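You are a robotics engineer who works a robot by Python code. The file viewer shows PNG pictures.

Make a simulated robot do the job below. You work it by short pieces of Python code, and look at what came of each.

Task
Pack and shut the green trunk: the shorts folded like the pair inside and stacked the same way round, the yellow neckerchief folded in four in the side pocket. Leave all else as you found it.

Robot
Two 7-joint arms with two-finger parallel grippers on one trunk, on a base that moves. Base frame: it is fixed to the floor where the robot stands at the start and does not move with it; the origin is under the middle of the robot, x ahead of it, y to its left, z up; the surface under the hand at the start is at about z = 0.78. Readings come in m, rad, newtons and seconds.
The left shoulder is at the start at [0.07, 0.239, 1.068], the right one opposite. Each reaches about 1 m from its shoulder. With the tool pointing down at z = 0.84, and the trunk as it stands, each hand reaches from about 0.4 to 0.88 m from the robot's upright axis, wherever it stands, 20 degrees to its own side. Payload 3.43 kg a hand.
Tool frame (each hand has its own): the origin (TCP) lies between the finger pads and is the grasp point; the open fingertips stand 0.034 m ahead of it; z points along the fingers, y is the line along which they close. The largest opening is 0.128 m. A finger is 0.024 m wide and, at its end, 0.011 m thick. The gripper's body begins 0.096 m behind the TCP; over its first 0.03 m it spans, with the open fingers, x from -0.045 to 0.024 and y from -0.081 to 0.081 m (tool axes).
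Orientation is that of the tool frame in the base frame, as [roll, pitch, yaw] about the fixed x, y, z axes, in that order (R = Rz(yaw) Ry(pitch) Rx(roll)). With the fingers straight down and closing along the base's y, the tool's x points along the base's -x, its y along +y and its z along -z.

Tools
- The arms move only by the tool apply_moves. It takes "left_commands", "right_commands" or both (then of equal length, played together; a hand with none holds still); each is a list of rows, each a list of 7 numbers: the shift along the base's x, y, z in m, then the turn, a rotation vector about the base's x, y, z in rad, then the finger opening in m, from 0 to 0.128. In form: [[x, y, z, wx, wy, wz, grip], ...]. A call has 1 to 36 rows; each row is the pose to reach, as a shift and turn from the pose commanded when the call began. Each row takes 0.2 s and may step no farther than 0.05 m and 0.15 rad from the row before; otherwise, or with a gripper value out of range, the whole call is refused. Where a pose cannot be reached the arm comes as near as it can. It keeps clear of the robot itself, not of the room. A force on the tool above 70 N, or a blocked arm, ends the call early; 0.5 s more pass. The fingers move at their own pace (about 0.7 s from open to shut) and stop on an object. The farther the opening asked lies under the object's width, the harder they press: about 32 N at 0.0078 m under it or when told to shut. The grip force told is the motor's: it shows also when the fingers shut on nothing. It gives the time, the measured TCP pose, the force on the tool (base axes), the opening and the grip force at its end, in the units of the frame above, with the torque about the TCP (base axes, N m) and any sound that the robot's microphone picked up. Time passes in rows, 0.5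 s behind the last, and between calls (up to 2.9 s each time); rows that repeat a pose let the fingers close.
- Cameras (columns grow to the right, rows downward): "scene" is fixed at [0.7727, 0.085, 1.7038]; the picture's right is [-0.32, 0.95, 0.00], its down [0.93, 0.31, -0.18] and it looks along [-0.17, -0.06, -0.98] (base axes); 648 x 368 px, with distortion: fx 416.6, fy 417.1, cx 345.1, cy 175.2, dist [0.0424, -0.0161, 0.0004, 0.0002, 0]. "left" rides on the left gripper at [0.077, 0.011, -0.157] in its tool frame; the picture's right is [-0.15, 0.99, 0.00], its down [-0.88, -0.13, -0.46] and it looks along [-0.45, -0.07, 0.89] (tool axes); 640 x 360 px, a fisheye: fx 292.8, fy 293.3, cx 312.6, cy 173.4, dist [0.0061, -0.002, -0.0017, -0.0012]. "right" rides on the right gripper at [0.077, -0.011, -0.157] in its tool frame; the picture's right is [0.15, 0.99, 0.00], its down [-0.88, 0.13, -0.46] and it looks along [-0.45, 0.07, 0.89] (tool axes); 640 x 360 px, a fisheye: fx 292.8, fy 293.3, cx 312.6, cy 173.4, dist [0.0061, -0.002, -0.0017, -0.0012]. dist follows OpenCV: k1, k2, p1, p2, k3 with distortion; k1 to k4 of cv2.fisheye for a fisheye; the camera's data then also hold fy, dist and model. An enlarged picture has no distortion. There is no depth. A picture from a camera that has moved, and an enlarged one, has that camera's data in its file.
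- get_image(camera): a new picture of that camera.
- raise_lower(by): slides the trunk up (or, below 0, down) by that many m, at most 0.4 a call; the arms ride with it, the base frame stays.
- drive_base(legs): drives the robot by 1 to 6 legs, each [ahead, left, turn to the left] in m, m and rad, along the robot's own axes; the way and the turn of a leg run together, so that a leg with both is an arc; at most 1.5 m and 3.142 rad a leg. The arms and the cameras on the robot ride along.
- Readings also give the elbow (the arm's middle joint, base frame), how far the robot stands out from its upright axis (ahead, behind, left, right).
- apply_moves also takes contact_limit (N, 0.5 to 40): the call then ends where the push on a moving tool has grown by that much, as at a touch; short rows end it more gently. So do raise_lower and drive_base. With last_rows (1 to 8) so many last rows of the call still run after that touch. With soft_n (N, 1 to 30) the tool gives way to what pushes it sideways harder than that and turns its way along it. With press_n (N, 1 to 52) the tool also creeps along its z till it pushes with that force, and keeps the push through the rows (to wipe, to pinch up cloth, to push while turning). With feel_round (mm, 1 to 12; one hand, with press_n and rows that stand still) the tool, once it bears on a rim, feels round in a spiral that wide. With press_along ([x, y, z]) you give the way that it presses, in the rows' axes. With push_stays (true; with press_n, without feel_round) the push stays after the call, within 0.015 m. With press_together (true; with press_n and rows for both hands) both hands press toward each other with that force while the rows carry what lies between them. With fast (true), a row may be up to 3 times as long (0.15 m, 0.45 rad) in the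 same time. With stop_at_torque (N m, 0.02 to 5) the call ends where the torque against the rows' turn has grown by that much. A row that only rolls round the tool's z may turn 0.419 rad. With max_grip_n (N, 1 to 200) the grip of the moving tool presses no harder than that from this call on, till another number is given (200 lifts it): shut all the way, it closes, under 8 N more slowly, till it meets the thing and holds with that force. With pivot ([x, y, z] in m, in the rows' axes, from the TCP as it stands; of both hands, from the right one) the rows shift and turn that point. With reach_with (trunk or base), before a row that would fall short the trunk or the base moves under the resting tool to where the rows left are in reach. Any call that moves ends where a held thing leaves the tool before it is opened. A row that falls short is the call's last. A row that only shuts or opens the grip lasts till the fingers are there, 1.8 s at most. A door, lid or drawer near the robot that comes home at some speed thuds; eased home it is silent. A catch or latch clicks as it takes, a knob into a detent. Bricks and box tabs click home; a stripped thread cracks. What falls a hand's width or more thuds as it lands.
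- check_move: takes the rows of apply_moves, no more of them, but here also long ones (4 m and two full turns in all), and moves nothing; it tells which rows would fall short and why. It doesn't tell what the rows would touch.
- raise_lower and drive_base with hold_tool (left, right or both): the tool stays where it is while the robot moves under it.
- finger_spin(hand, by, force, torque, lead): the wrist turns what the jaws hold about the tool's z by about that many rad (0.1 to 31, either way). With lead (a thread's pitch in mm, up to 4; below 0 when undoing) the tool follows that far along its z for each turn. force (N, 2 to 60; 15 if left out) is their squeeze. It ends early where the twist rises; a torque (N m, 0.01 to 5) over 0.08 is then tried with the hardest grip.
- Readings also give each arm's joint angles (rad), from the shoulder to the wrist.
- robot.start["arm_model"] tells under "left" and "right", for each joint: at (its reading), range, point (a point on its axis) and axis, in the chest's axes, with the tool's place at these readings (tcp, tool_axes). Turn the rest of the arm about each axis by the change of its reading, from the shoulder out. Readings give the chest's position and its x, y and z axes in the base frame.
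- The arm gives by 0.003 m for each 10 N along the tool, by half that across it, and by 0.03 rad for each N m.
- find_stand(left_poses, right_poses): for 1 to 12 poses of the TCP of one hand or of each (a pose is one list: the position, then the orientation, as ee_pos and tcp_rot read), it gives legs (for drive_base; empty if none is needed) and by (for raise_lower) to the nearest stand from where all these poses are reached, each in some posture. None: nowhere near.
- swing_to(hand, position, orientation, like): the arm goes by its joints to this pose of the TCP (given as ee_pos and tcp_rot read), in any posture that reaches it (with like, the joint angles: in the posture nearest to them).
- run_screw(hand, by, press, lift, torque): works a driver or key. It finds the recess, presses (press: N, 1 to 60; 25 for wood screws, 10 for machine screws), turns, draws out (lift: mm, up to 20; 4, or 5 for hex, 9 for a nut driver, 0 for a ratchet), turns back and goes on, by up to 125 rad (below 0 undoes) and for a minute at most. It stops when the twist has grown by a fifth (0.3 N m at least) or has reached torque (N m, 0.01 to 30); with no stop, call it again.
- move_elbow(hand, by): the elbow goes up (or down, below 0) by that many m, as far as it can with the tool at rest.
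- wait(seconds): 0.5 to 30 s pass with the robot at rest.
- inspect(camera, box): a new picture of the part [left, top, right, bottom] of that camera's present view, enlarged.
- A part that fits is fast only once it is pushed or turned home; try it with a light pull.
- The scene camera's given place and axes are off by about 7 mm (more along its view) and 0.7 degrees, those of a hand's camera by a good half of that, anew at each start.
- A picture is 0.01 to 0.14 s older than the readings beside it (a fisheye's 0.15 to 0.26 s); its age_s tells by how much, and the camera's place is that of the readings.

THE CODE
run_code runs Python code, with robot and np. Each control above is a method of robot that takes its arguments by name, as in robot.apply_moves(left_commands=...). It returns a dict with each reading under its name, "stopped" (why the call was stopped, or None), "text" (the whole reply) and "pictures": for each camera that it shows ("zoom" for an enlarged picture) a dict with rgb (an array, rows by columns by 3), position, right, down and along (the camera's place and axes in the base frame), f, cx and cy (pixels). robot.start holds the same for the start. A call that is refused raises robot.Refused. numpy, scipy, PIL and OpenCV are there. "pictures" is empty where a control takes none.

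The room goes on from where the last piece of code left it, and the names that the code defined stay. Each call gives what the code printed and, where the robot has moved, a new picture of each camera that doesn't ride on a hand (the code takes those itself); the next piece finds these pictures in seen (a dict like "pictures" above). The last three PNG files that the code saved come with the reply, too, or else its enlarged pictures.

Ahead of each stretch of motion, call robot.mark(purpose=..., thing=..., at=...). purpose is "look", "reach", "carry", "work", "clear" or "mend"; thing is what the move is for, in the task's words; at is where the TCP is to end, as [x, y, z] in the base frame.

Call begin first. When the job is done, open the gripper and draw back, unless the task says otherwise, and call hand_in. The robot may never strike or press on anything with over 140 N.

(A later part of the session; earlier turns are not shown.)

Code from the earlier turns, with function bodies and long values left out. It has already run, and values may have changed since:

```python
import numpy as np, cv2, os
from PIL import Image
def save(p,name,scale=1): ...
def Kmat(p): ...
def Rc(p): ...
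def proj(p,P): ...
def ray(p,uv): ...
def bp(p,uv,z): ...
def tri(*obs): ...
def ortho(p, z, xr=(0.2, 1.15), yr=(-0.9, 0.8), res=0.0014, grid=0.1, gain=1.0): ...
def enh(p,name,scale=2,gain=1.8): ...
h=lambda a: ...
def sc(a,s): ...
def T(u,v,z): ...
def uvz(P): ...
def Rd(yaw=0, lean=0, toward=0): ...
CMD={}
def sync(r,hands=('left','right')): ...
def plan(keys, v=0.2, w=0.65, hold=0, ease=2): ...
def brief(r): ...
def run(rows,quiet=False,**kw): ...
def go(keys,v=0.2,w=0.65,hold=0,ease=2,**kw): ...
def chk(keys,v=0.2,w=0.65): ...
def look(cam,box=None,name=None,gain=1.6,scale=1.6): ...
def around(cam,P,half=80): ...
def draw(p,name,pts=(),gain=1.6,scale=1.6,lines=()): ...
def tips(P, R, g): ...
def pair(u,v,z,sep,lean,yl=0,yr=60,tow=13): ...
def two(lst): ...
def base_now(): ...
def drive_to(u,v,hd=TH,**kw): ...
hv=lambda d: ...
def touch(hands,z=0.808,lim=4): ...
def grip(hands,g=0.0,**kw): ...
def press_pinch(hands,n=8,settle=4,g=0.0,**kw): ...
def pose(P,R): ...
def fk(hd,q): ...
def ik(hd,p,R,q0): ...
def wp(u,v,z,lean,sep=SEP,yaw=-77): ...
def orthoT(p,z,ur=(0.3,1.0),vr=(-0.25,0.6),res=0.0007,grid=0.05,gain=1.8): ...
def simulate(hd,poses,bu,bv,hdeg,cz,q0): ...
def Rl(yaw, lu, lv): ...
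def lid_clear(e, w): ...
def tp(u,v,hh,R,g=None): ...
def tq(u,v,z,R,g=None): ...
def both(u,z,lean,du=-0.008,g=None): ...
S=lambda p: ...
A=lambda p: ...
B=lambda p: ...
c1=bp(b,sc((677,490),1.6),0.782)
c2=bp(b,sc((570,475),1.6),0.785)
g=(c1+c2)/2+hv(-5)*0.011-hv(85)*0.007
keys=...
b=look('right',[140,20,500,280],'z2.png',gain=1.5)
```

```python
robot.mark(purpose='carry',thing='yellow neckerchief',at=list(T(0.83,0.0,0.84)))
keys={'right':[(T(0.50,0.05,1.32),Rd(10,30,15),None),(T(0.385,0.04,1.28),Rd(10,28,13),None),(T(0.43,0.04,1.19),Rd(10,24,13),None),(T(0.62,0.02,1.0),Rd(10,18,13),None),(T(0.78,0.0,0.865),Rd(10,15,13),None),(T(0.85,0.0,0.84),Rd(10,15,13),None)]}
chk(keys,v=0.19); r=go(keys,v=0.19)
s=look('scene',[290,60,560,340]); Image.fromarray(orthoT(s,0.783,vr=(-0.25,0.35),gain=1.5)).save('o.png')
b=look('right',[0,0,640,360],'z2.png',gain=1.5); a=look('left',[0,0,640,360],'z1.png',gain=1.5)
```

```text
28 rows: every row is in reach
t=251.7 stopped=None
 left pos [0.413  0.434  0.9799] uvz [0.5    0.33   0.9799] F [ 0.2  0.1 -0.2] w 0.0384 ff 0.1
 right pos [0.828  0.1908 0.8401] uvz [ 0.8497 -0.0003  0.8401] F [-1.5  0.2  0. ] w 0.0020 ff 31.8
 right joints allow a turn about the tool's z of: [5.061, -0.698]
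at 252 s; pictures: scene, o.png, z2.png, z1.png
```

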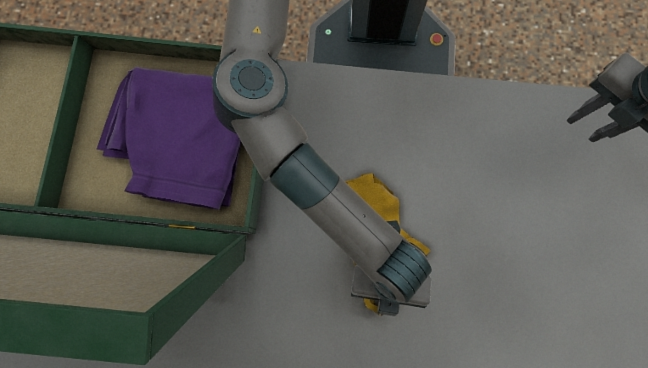

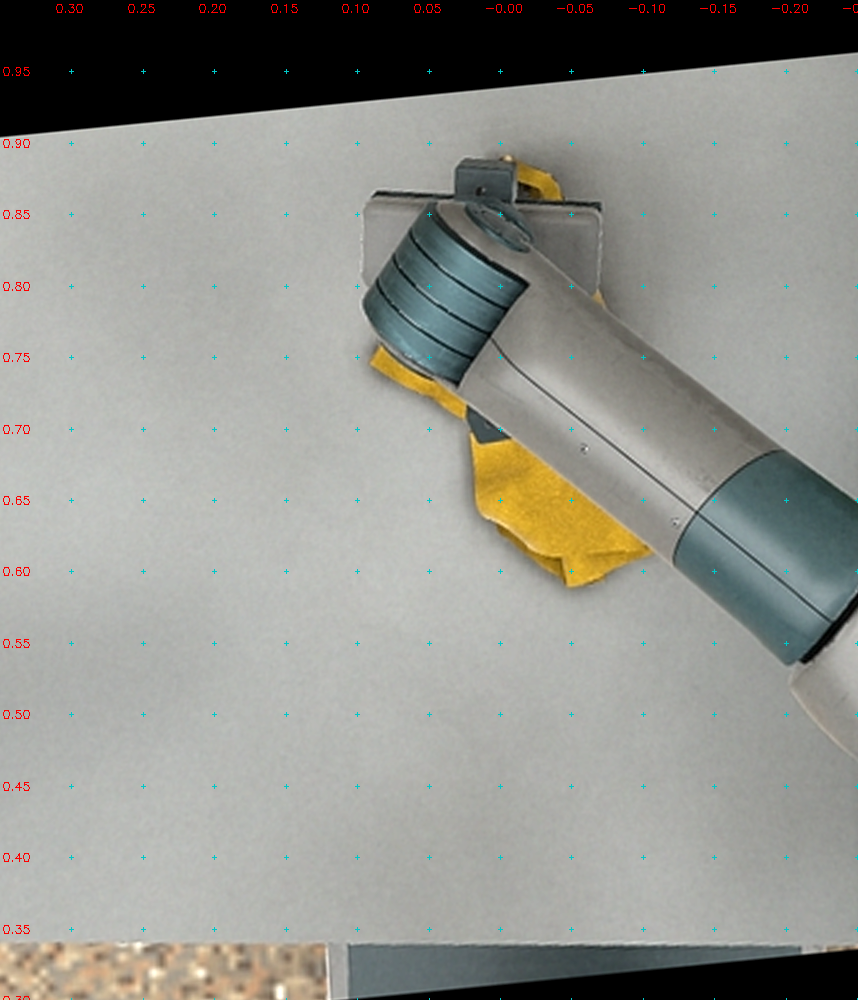

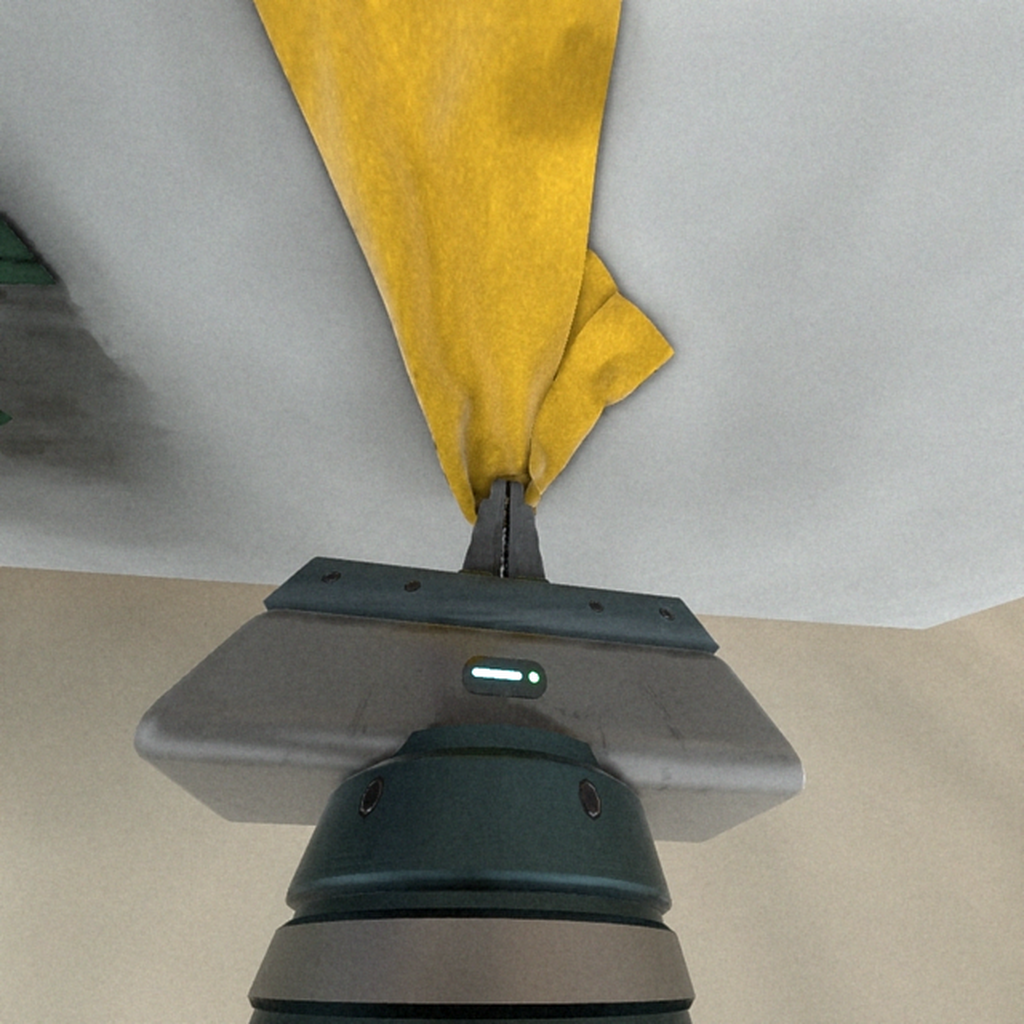

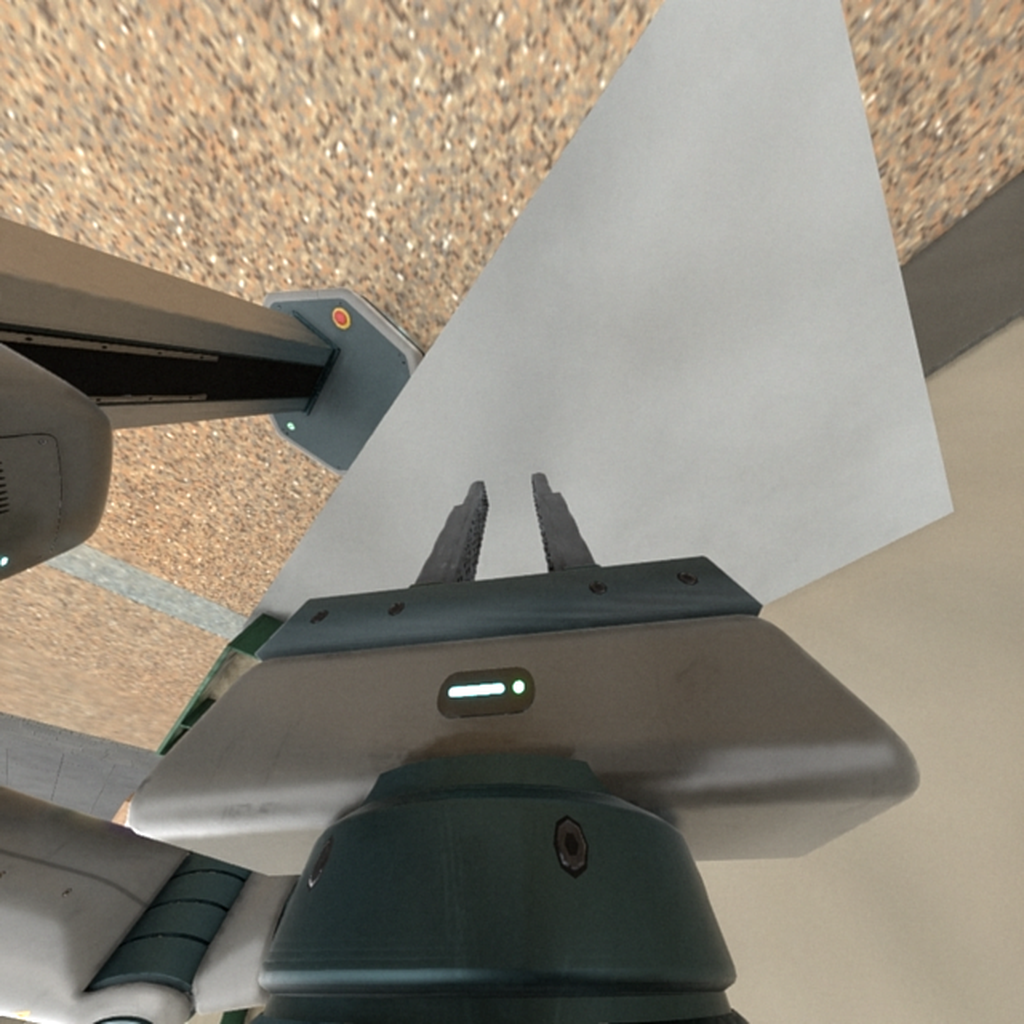

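```python
s=look('scene',None,'s.png',gain=1.3)
b=look('right',[0,0,640,360],'b.png')
a=look('left',[0,0,640,360],'a.png')
```

```text
at 252 s; pictures: s.png, b.png, a.png
```

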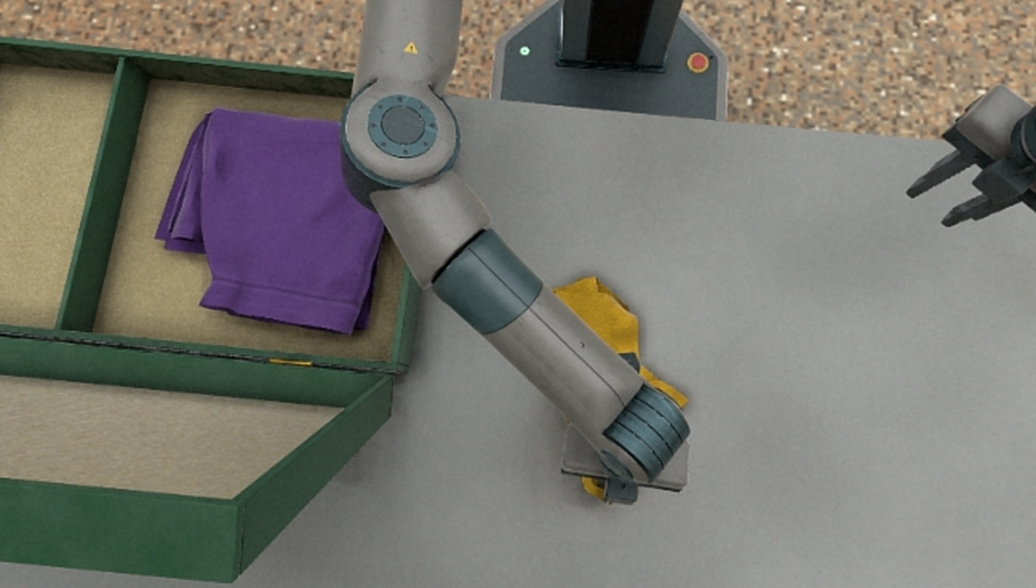

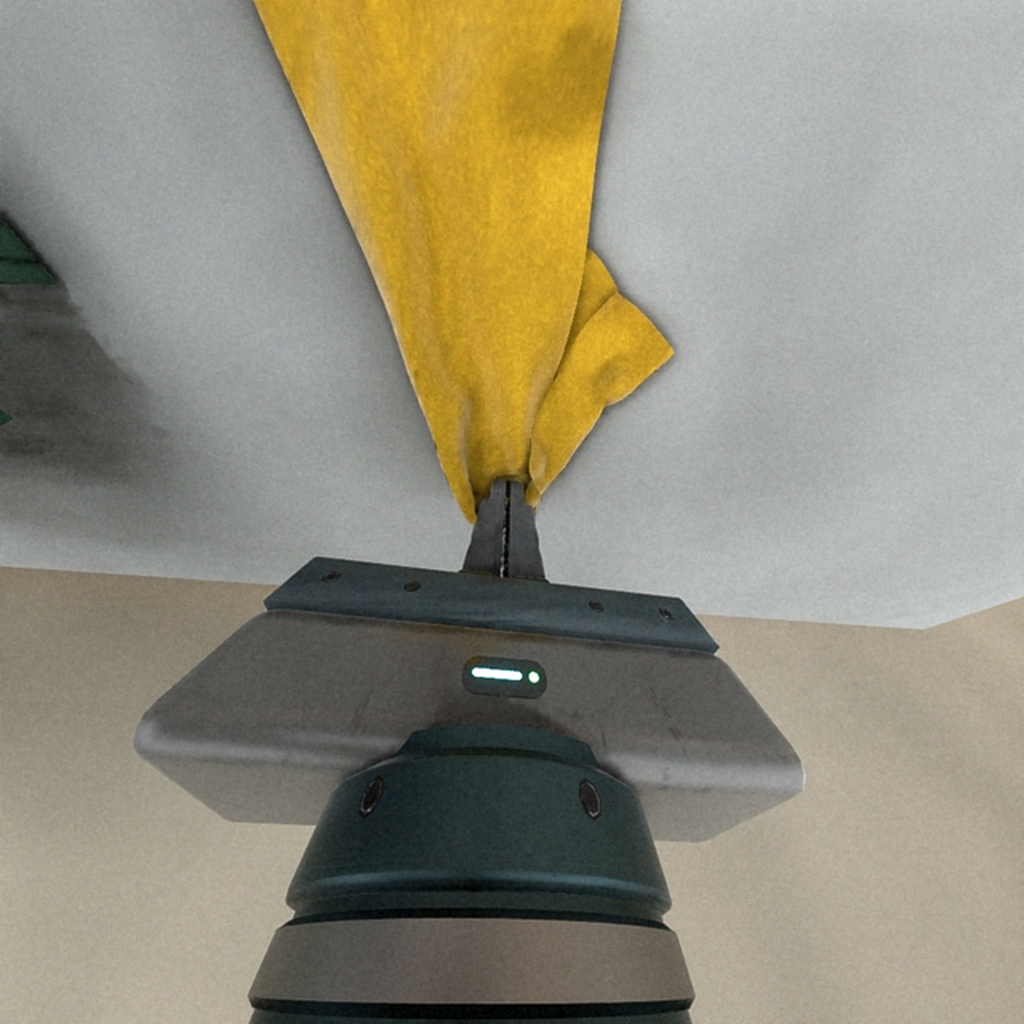

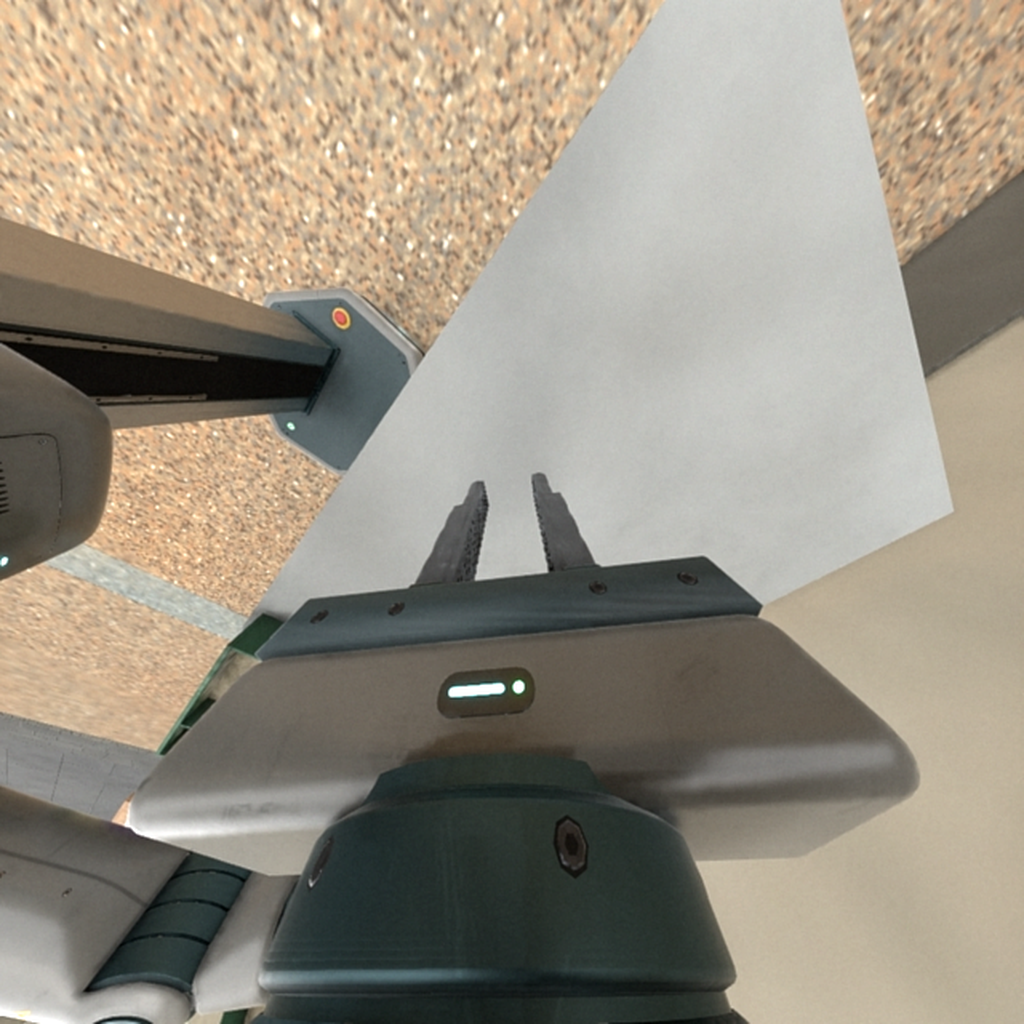

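```python
z1=look('scene',[320,150,460,330],'z1.png',gain=1.5,scale=1.5)
r0=look('right',None,'r0.png',gain=1.5)
im=orthoT(r0,0.786,ur=(0.52,0.98),vr=(-0.22,0.2),res=0.0005,gain=1.5); Image.fromarray(im).save('o.png')
```

```text
at 252 s; pictures: z1.png, r0.png, o.png
```

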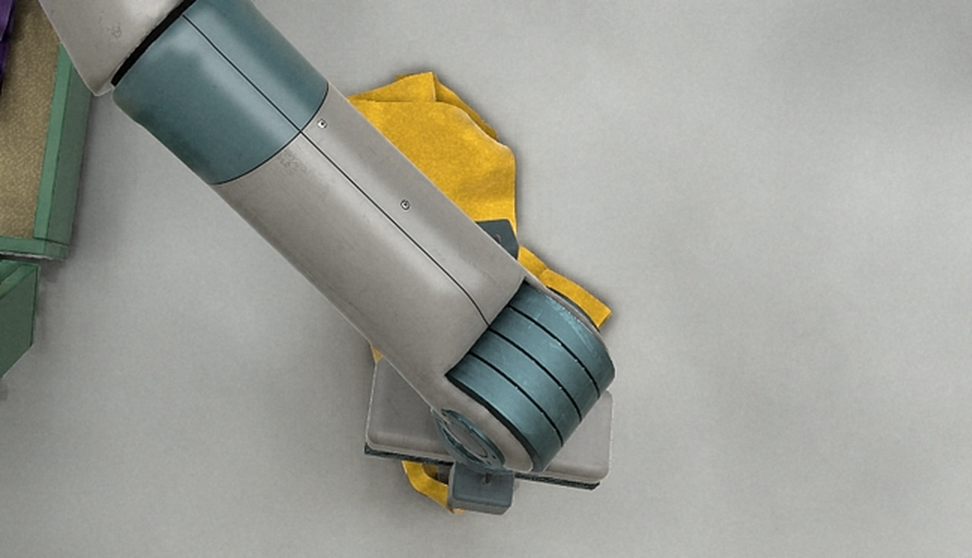

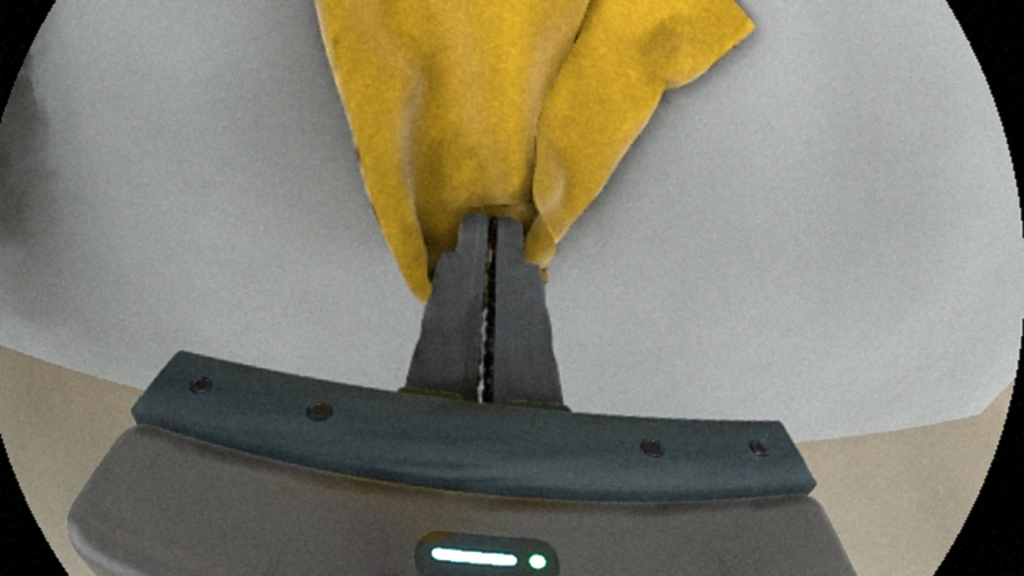

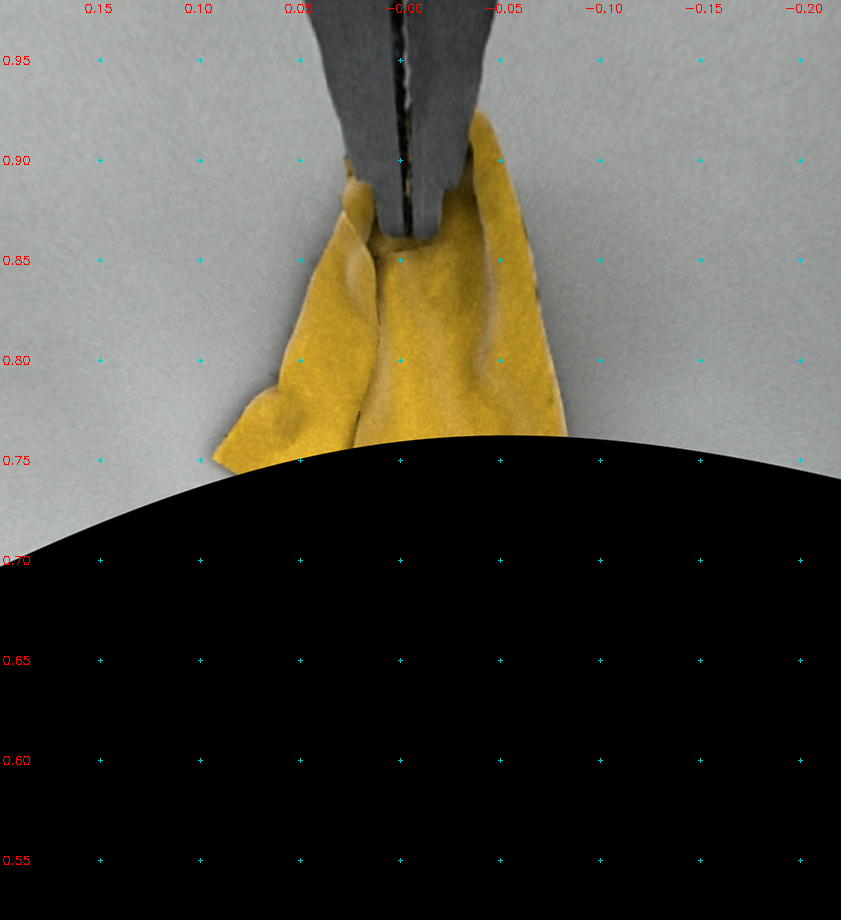

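```python
robot.mark(purpose='clear',thing='yellow neckerchief',at=list(T(0.62,-0.22,0.99)))
R0=CMD['right'][1]
grip(['right'],0.034,quiet=True)
keys={'right':[(T(0.85,0.0,0.90),R0,0.034),(T(0.74,-0.10,0.98),Rd(10),0.04),(T(0.60,-0.22,1.0),Rd(13),0.04)],
      'left':[(T(0.53,0.32,0.98),Rd(-25),0.04),(T(0.60,0.28,0.98),Rd(-25),0.04),(T(0.68,0.24,0.97),Rd(-25),0.04)]}
print(chk(keys))
r=go(keys,v=0.2)
z1=look('scene',[300,150,460,330],'z1.png',gain=1.5,scale=1.5)
im=orthoT(z1,0.786,ur=(0.52,0.95),vr=(-0.2,0.18),res=0.0005,gain=1.5); Image.fromarray(im).save('o.png')
```

```text
13 rows: every row is in reach
None
t=256.3 stopped=None
 left pos [0.6091 0.3862 0.9699] uvz [0.6804 0.2393 0.9699] F [-0.3  0.4  0.1] w 0.0384 ff 0.1
 right pos [ 0.6345 -0.0796  1.0004] uvz [ 0.6003 -0.2203  1.0004] F [-0.1  1.3  0.4] w 0.0400 ff 0.1
 left joints allow a turn about the tool's z of: [3.142, -2.793] | right joints allow a turn about the tool's z of: [5.236, -1.047]
at 256 s; pictures: scene, z1.png, o.png
```

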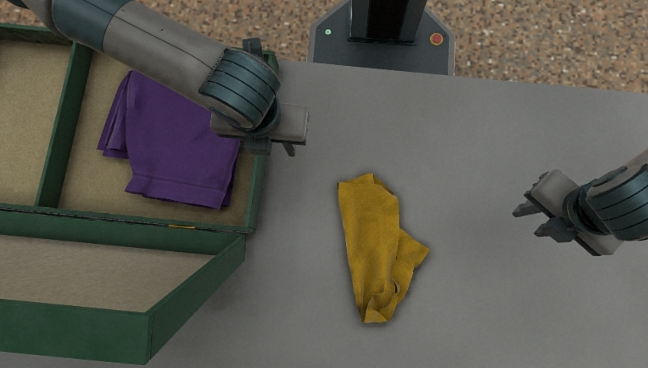

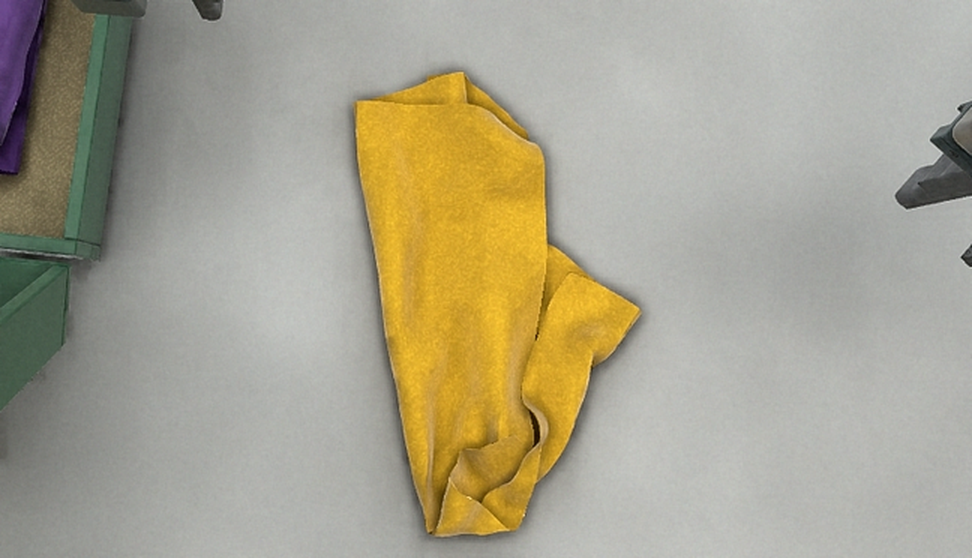

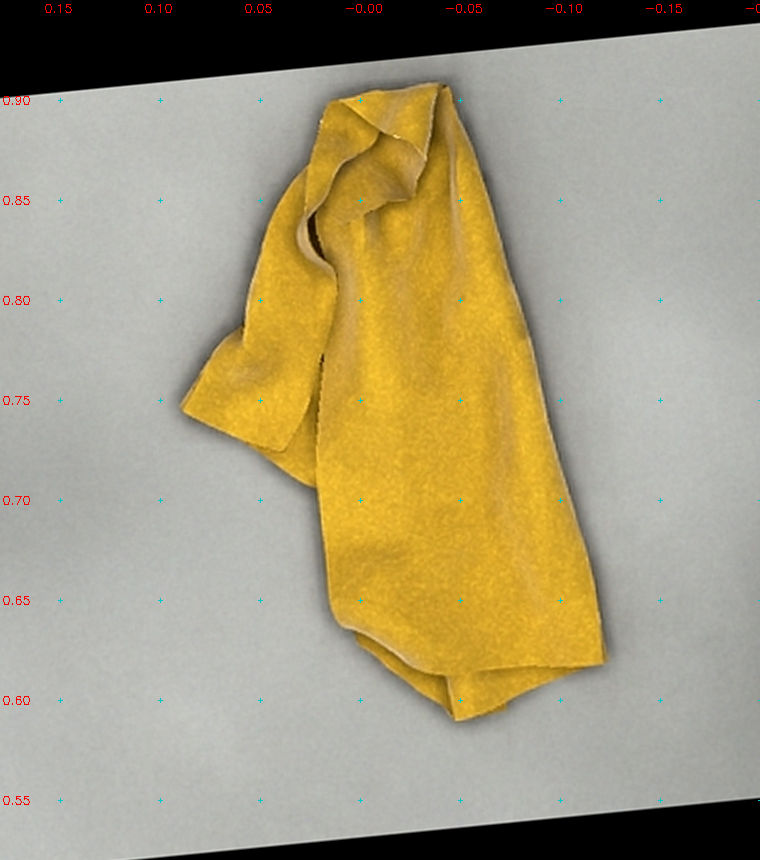

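```python
zf=look('scene',around('scene',T(0.86,-0.005,0.79),34),'zf.png',gain=1.5,scale=2.2)
zn=look('scene',around('scene',T(0.63,-0.055,0.79),40),'zn.png',gain=1.5,scale=2.2)
a=look('left',None,'a.png',gain=1.4)
print(zf['rgb'].shape)
```

```text
(372, 648, 3)
at 256 s; pictures: zf.png, zn.png, a.png
```

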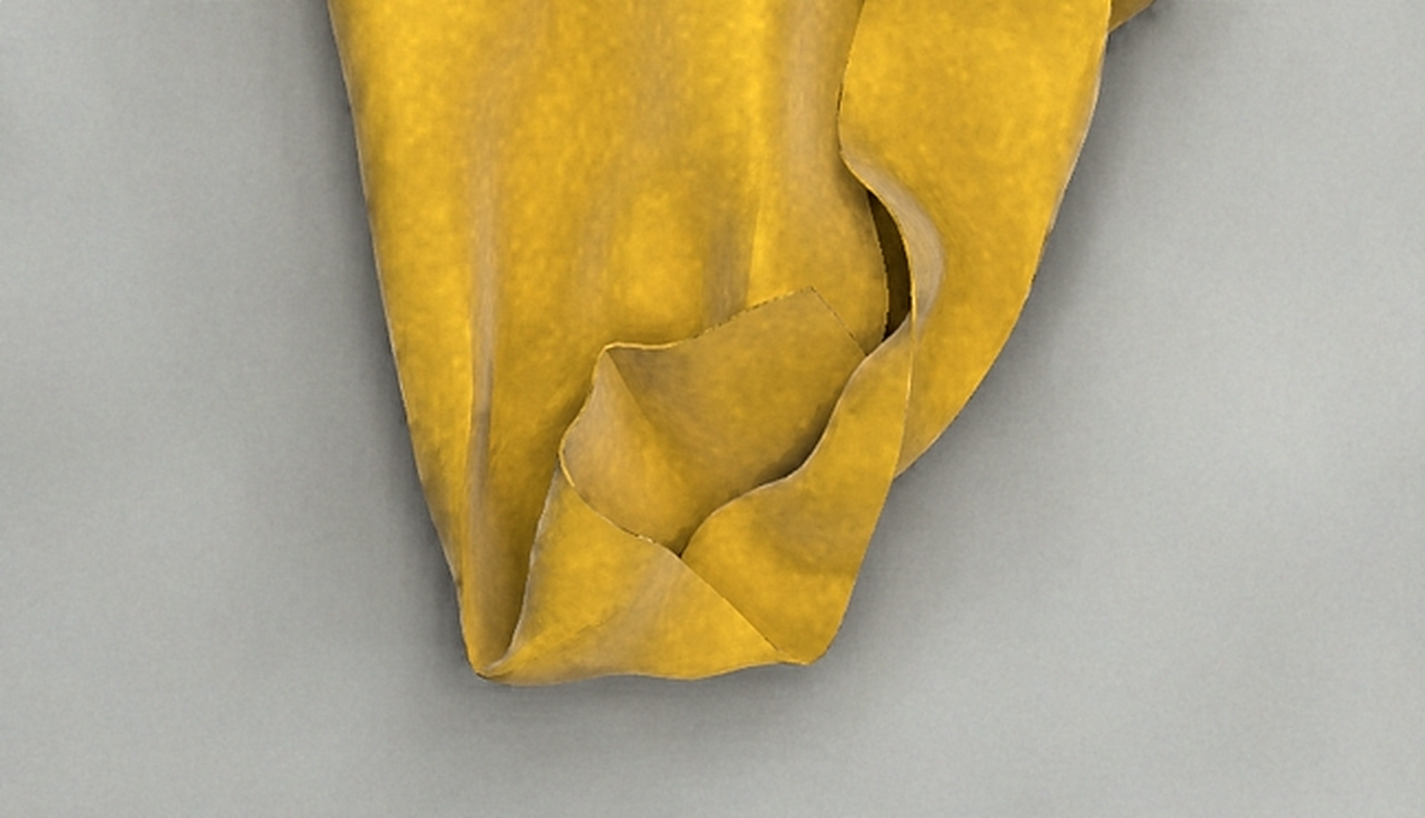

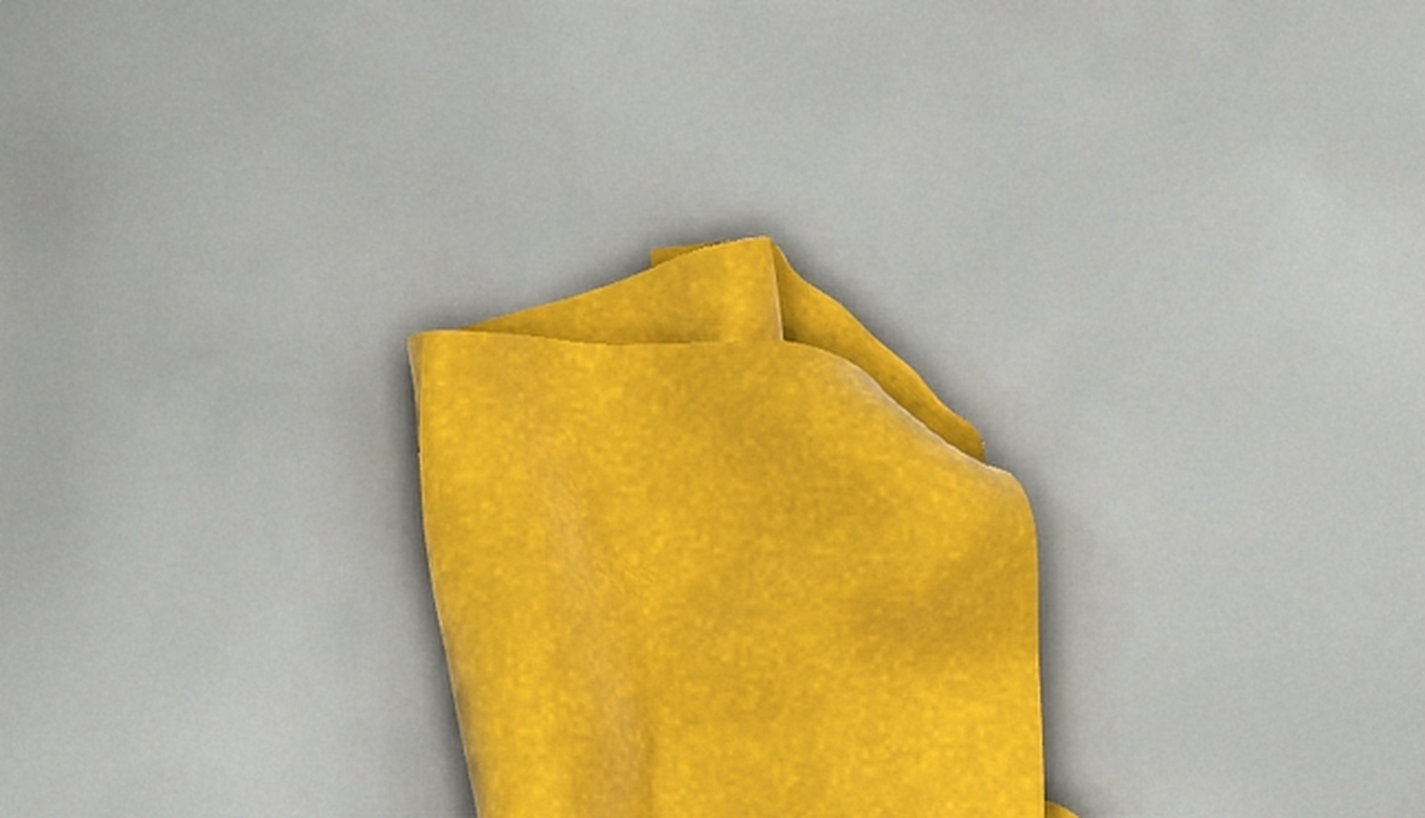

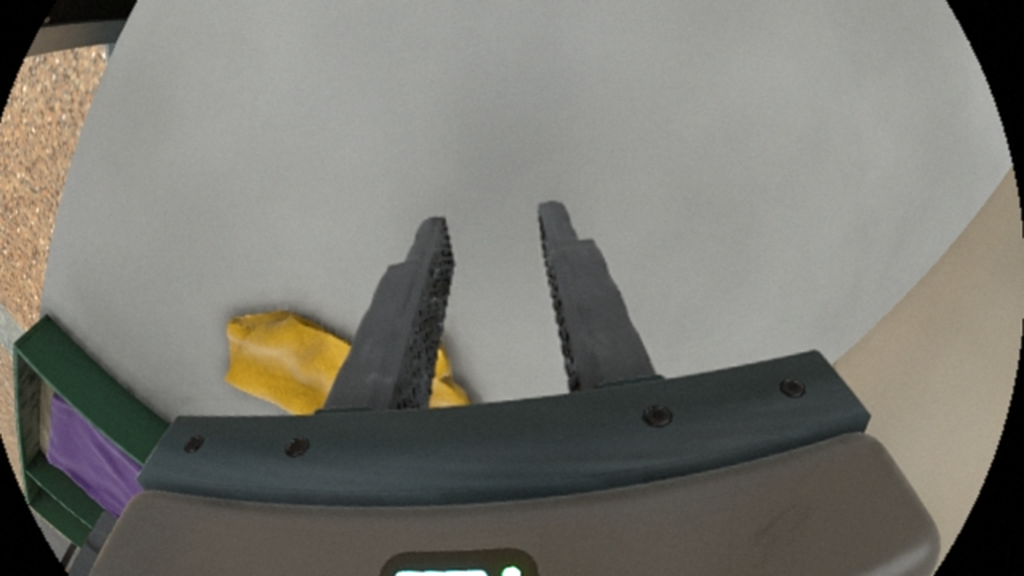

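```python
zm=look('scene',around('scene',T(0.755,0.04,0.79),30),'zm.png',gain=1.5,scale=2.2)
zl=look('left',[130,180,310,270],'zl.png',gain=1.4,scale=1.8)
```

```text
at 256 s; pictures: zm.png, zl.png
```

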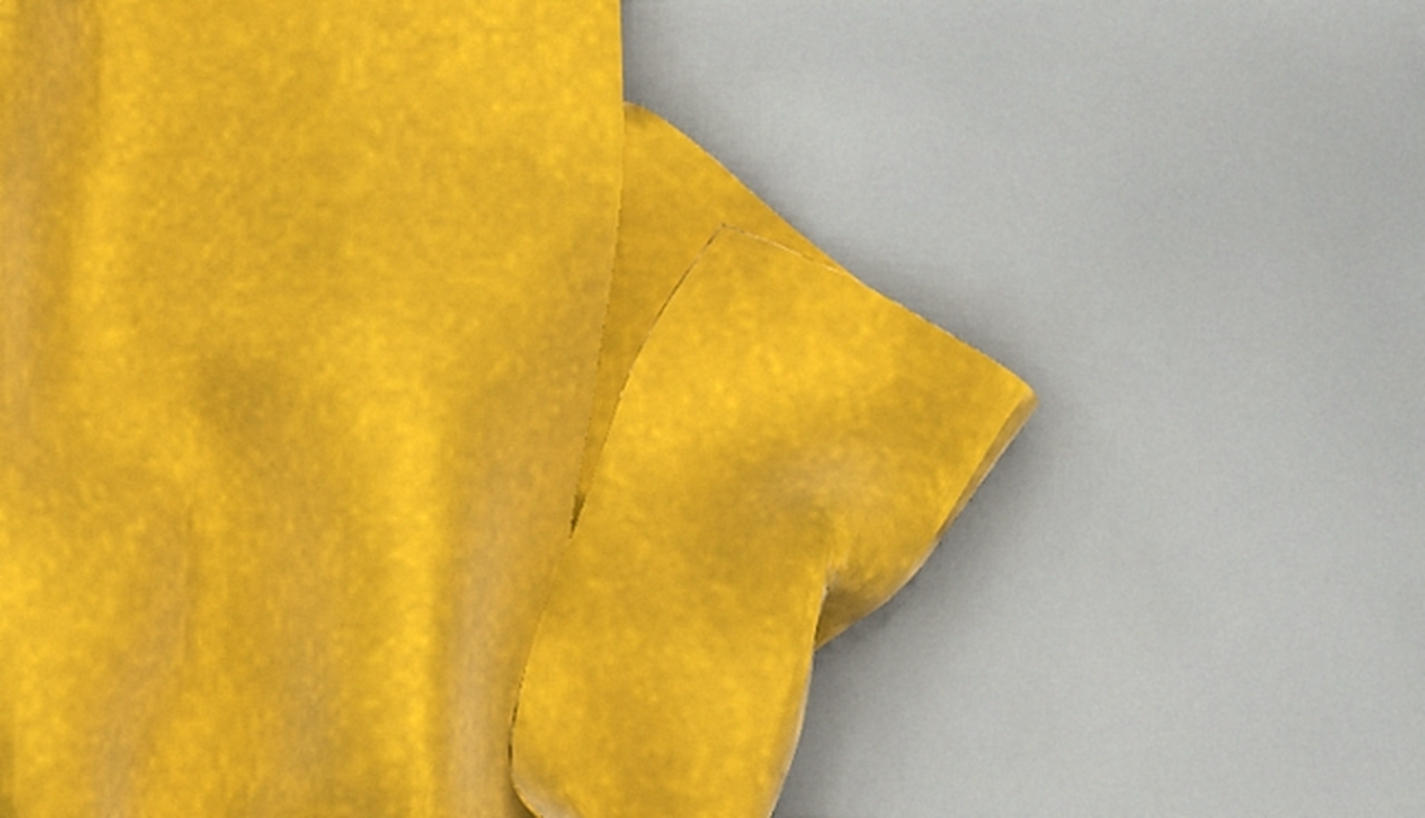

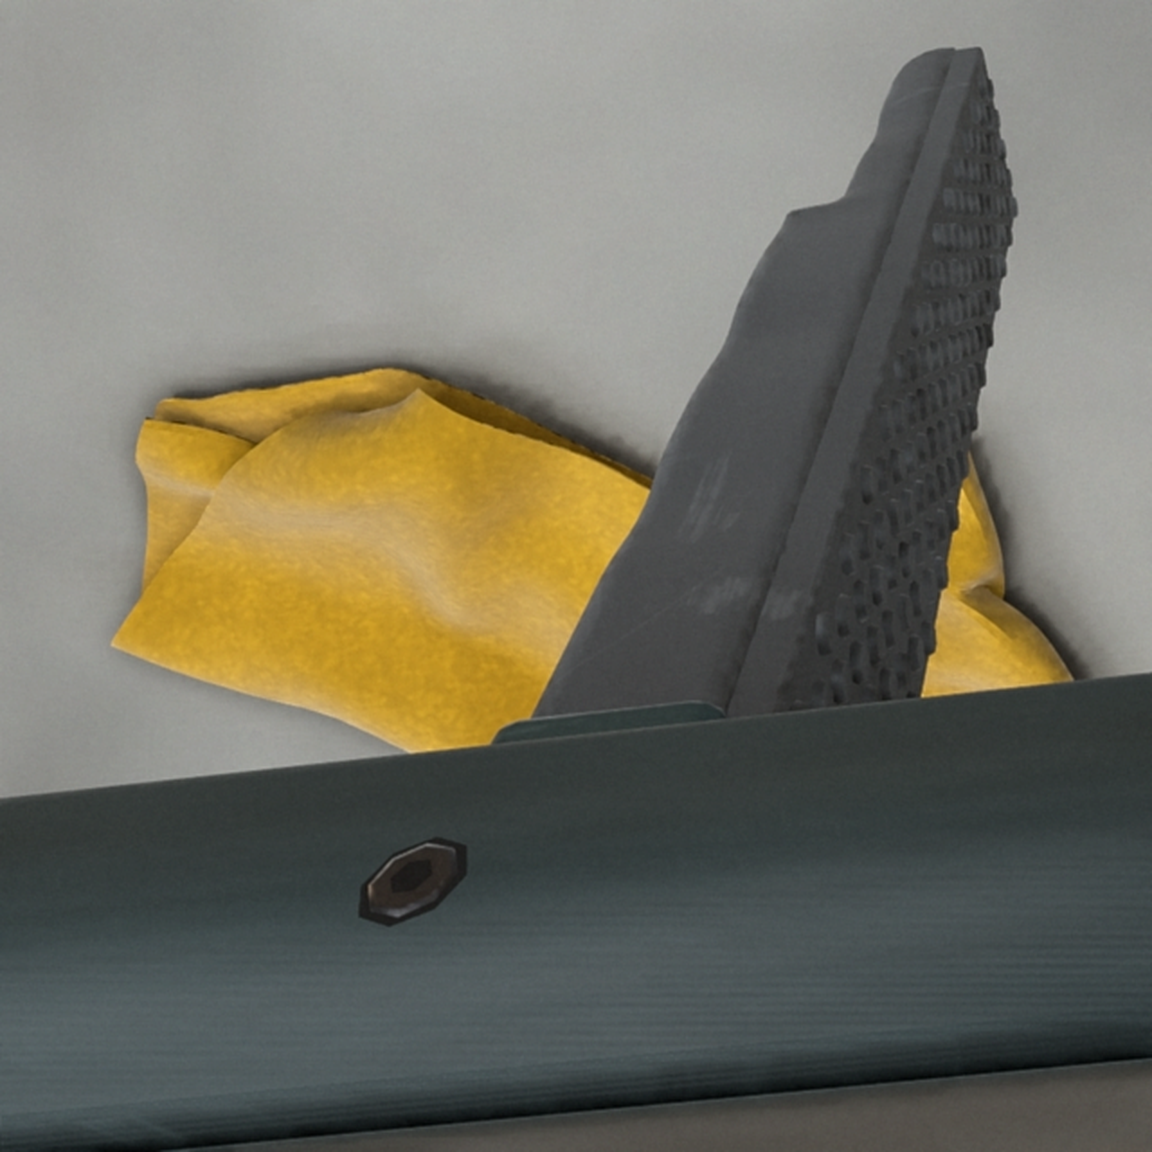

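```python
zr=look('right',around('right',T(0.66,-0.03,0.79),60),'zr.png',gain=1.4,scale=1.6)
zr2=look('right',None,'zr2.png',gain=1.4,scale=1.6)
for z in (0.783,0.79,0.80,0.81): print(z, uvz(bp(zl,sc((418,390),1.8),z)), uvz(bp(zn,sc((1020,485),2.2),z)), uvz(bp(zf,sc((812,290),2.2),z)), uvz(bp(zm,sc((724,226),2.2),z)))
X,e=tri((zl,sc((112,643),1.8)),(zn,sc((409,338),2.2))); print('B',uvz(X),e)
X,e=tri((zl,sc((146,419),1.8)),(zn,sc((768,238),2.2))); print('C',uvz(X),e)
X,e=tri((zl,sc((395,369),1.8)),(zn,sc((980,435),2.2))); print('low',uvz(X),e)
X,e=tri((zl,sc((255,445),1.8)),(zn,sc((782,340),2.2))); print('cross',uvz(X),e)
X,e=tri((zl,sc((418,390),1.8)),(zn,sc((1020,485),2.2))); print('F',uvz(X),e)
```

```text
0.783 [0.6337 0.006  0.783 ] [0.6389 0.0118 0.783 ] [0.8385 0.0099 0.783 ] [0.7246 0.0396 0.783 ]
0.79 [0.6335 0.0119 0.79  ] [0.6399 0.011  0.79  ] [0.838  0.0091 0.79  ] [0.725  0.0386 0.79  ]
0.8 [0.6333 0.0203 0.8   ] [0.6414 0.0099 0.8   ] [0.8372 0.008  0.8   ] [0.7255 0.0372 0.8   ]
0.81 [0.6331 0.0287 0.81  ] [0.6428 0.0088 0.81  ] [0.8365 0.0069 0.81  ] [0.726  0.0358 0.81  ]
B [ 0.6178 -0.1238  0.7856] [0.002408218396714583, 0.002408218396714171]
C [ 0.5887 -0.0477  0.7856] [0.001705203190456284, 0.0017052031904562612]
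low [0.6269 0.0027 0.777 ] [0.0009573046313359742, 0.0009573046313360555]
cross [ 0.6114 -0.0422  0.7792] [0.00012884463580055617, 0.00012884463580062642]
F [0.6365 0.0108 0.7877] [0.003047514147892989, 0.0030475141478932288]
at 256 s; pictures: zr.png, zr2.png
```

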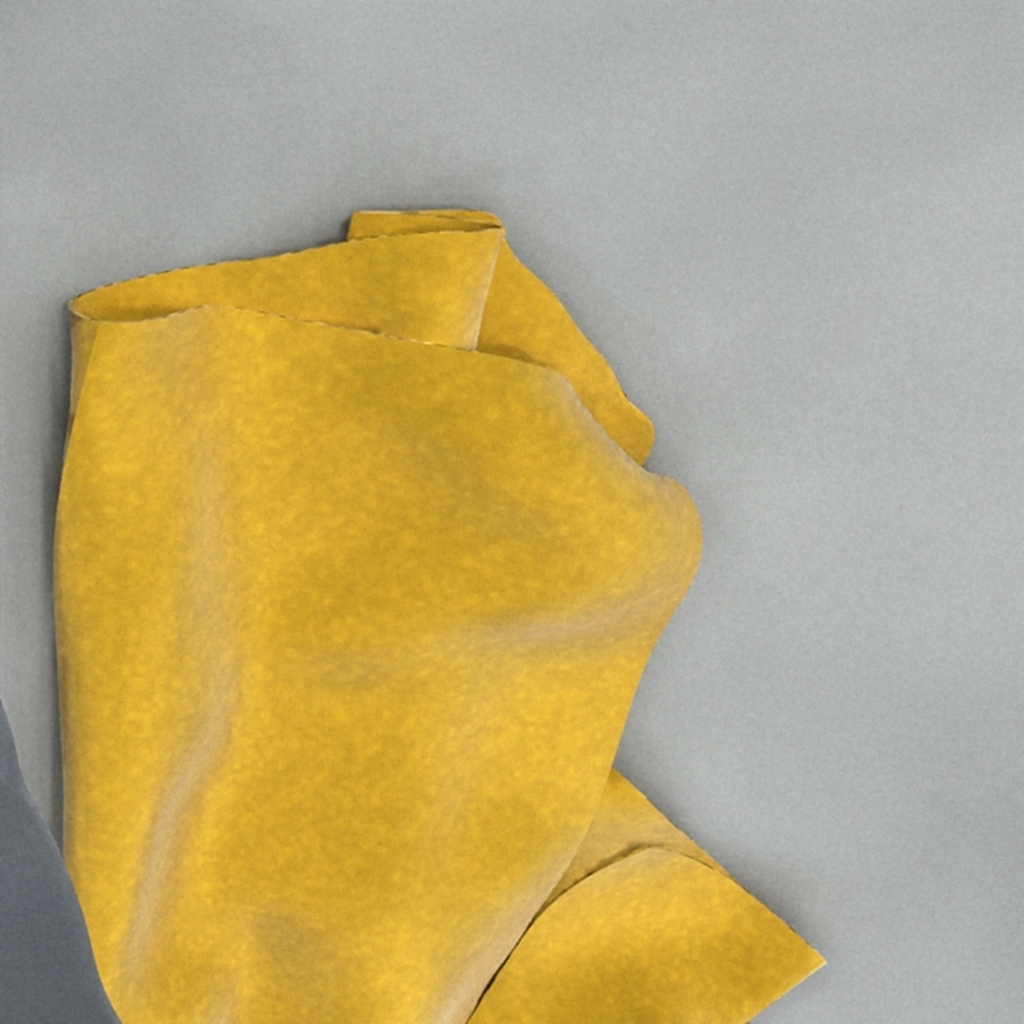

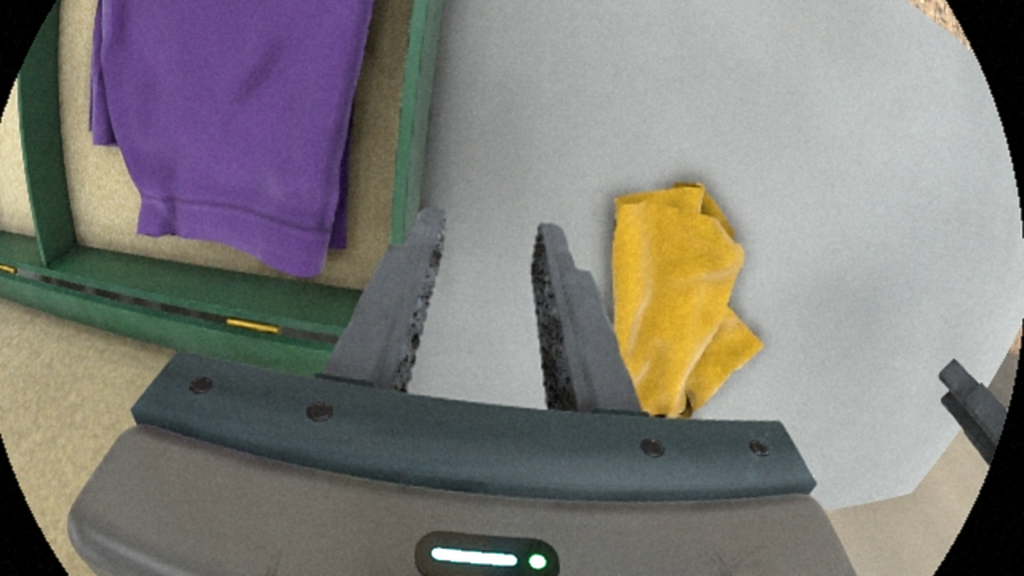

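```python
for px in [(700,540),(660,635),(610,775),(560,372),(670,476),(655,430)]:
    print(px,[np.round(uvz(bp(zr,sc(px,1.6),z))[:2],3).tolist() for z in (0.783,0.793,0.803,0.813)])
for px in [(1037,540),(1040,700),(1045,800),(830,352),(990,467),(980,435)]:
    print(px,np.round(uvz(bp(zn,sc(px,2.2),0.795)),3))
for px in [(812,290),(608,347),(562,455),(680,555),(865,355),(720,420)]:
    print('far',px,np.round(uvz(bp(zf,sc(px,2.2),0.80)),3))
print(base_now())
for name,keys in {'RfarLnear':{'right':[(T(0.852,-0.002,0.90),Rd(13),0.03),(T(0.852,-0.002,0.82),Rd(13),0.03)],'left':[(T(0.652,0.005,0.90),Rd(13),0.04),(T(0.652,0.005,0.82),Rd(13),0.04)]},
 'LfarRnear':{'left':[(T(0.852,-0.002,0.90),Rd(13),0.03),(T(0.852,-0.002,0.82),Rd(13),0.03)],'right':[(T(0.652,0.005,0.90),Rd(13),0.04),(T(0.652,0.005,0.82),Rd(13),0.04)]}}.items():
    print(name); chk(keys)
```

```text
(700, 540) [[0.656, 0.025], [0.653, 0.018], [0.649, 0.012], [0.646, 0.005]]
(660, 635) [[0.679, 0.026], [0.675, 0.019], [0.67, 0.012], [0.666, 0.005]]
(610, 775) [[0.714, 0.029], [0.708, 0.022], [0.703, 0.015], [0.698, 0.008]]
(560, 372) [[0.625, -0.017], [0.623, -0.023], [0.62, -0.029], [0.617, -0.035]]
(670, 476) [[0.644, 0.013], [0.64, 0.007], [0.637, 0.0], [0.634, -0.006]]
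(655, 430) [[0.634, 0.006], [0.631, -0.0], [0.628, -0.006], [0.625, -0.013]]
(1037, 540) [0.652 0.015 0.795]
(1040, 700) [0.686 0.018 0.795]
(1045, 800) [0.707 0.021 0.795]
(830, 352) [ 0.616 -0.033  0.795]
(990, 467) [0.637 0.004 0.795]
(980, 435) [0.631 0.001 0.795]
far (812, 290) [0.837 0.008 0.8  ]
far (608, 347) [ 0.85  -0.026  0.8  ]
far (562, 455) [ 0.869 -0.032  0.8  ]
far (680, 555) [ 0.883 -0.011  0.8  ]
far (865, 355) [0.847 0.018 0.8  ]
far (720, 420) [ 0.86  -0.006  0.8  ]
[ 0.0547 -0.0085  0.25  ]
RfarLnear
14 rows: right hand would fall short: row 11 (row 11: the arm is stretched; short by 0.008 m and 0.0 rad; another posture of the arm reaches the last pose; with reach_with the robot looks for a place from which the rows are in reach)
LfarRnear
13 rows: left hand would fall short: row 10, 11, 12 (row 10: the arm would meet the other arm; short by 0.027 m and 0.017 rad; no clear posture reaches the last pose from here; it does with the base 0.1 m ahead and 0.0 to the left; it does with the tool turned by [0.052, -0.262, 0.0] rad about the base axes; with reach_with the robot looks for a place from which the rows are in reach)
right hand would fall short: row 10, 11 (row 10: the arm would meet the other arm; short by 0.02 m and 0.0 rad; another posture of the arm reaches the last pose; with reach_with the robot looks for a place from which the rows are in reach)
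at 256 s; pictures: scene
```

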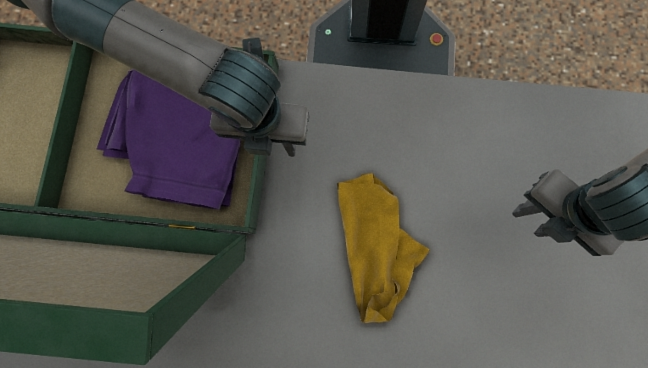

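```python
robot.mark(purpose='reach',thing='yellow neckerchief, top corner',at=list(T(0.648,0.002,0.821)))
keys={'right':[(T(0.63,-0.08,0.95),Rd(-40),0.05),(T(0.648,0.002,0.86),Rd(-77),0.05)]}
chk(keys)
r=go(keys,v=0.2,w=0.7)
zr=look('right',around('right',T(0.648,0.002,0.79),75),None)
draw(zr,'zr.png',lines=tips(T(0.648,0.002,0.821),Rd(-77),0.05),gain=1.4)
zl2=look('left',around('left',T(0.648,0.002,0.80),50),'zl2.png',gain=1.4)
```

```text
15 rows: every row is in reach
t=259.7 stopped=None
 left pos [0.6088 0.387  0.9697] uvz [0.6803 0.2401 0.9697] F [-0.1  0.4  0.4] w 0.0384 ff 0.2
 right pos [0.6308 0.1482 0.8606] uvz [0.648  0.0025 0.8606] F [-0.8  0.4  0.5] w 0.0492 ff 0.1
 right joints allow a turn about the tool's z of: [3.665, -2.793]
at 260 s; pictures: scene, zr.png, zl2.png
```

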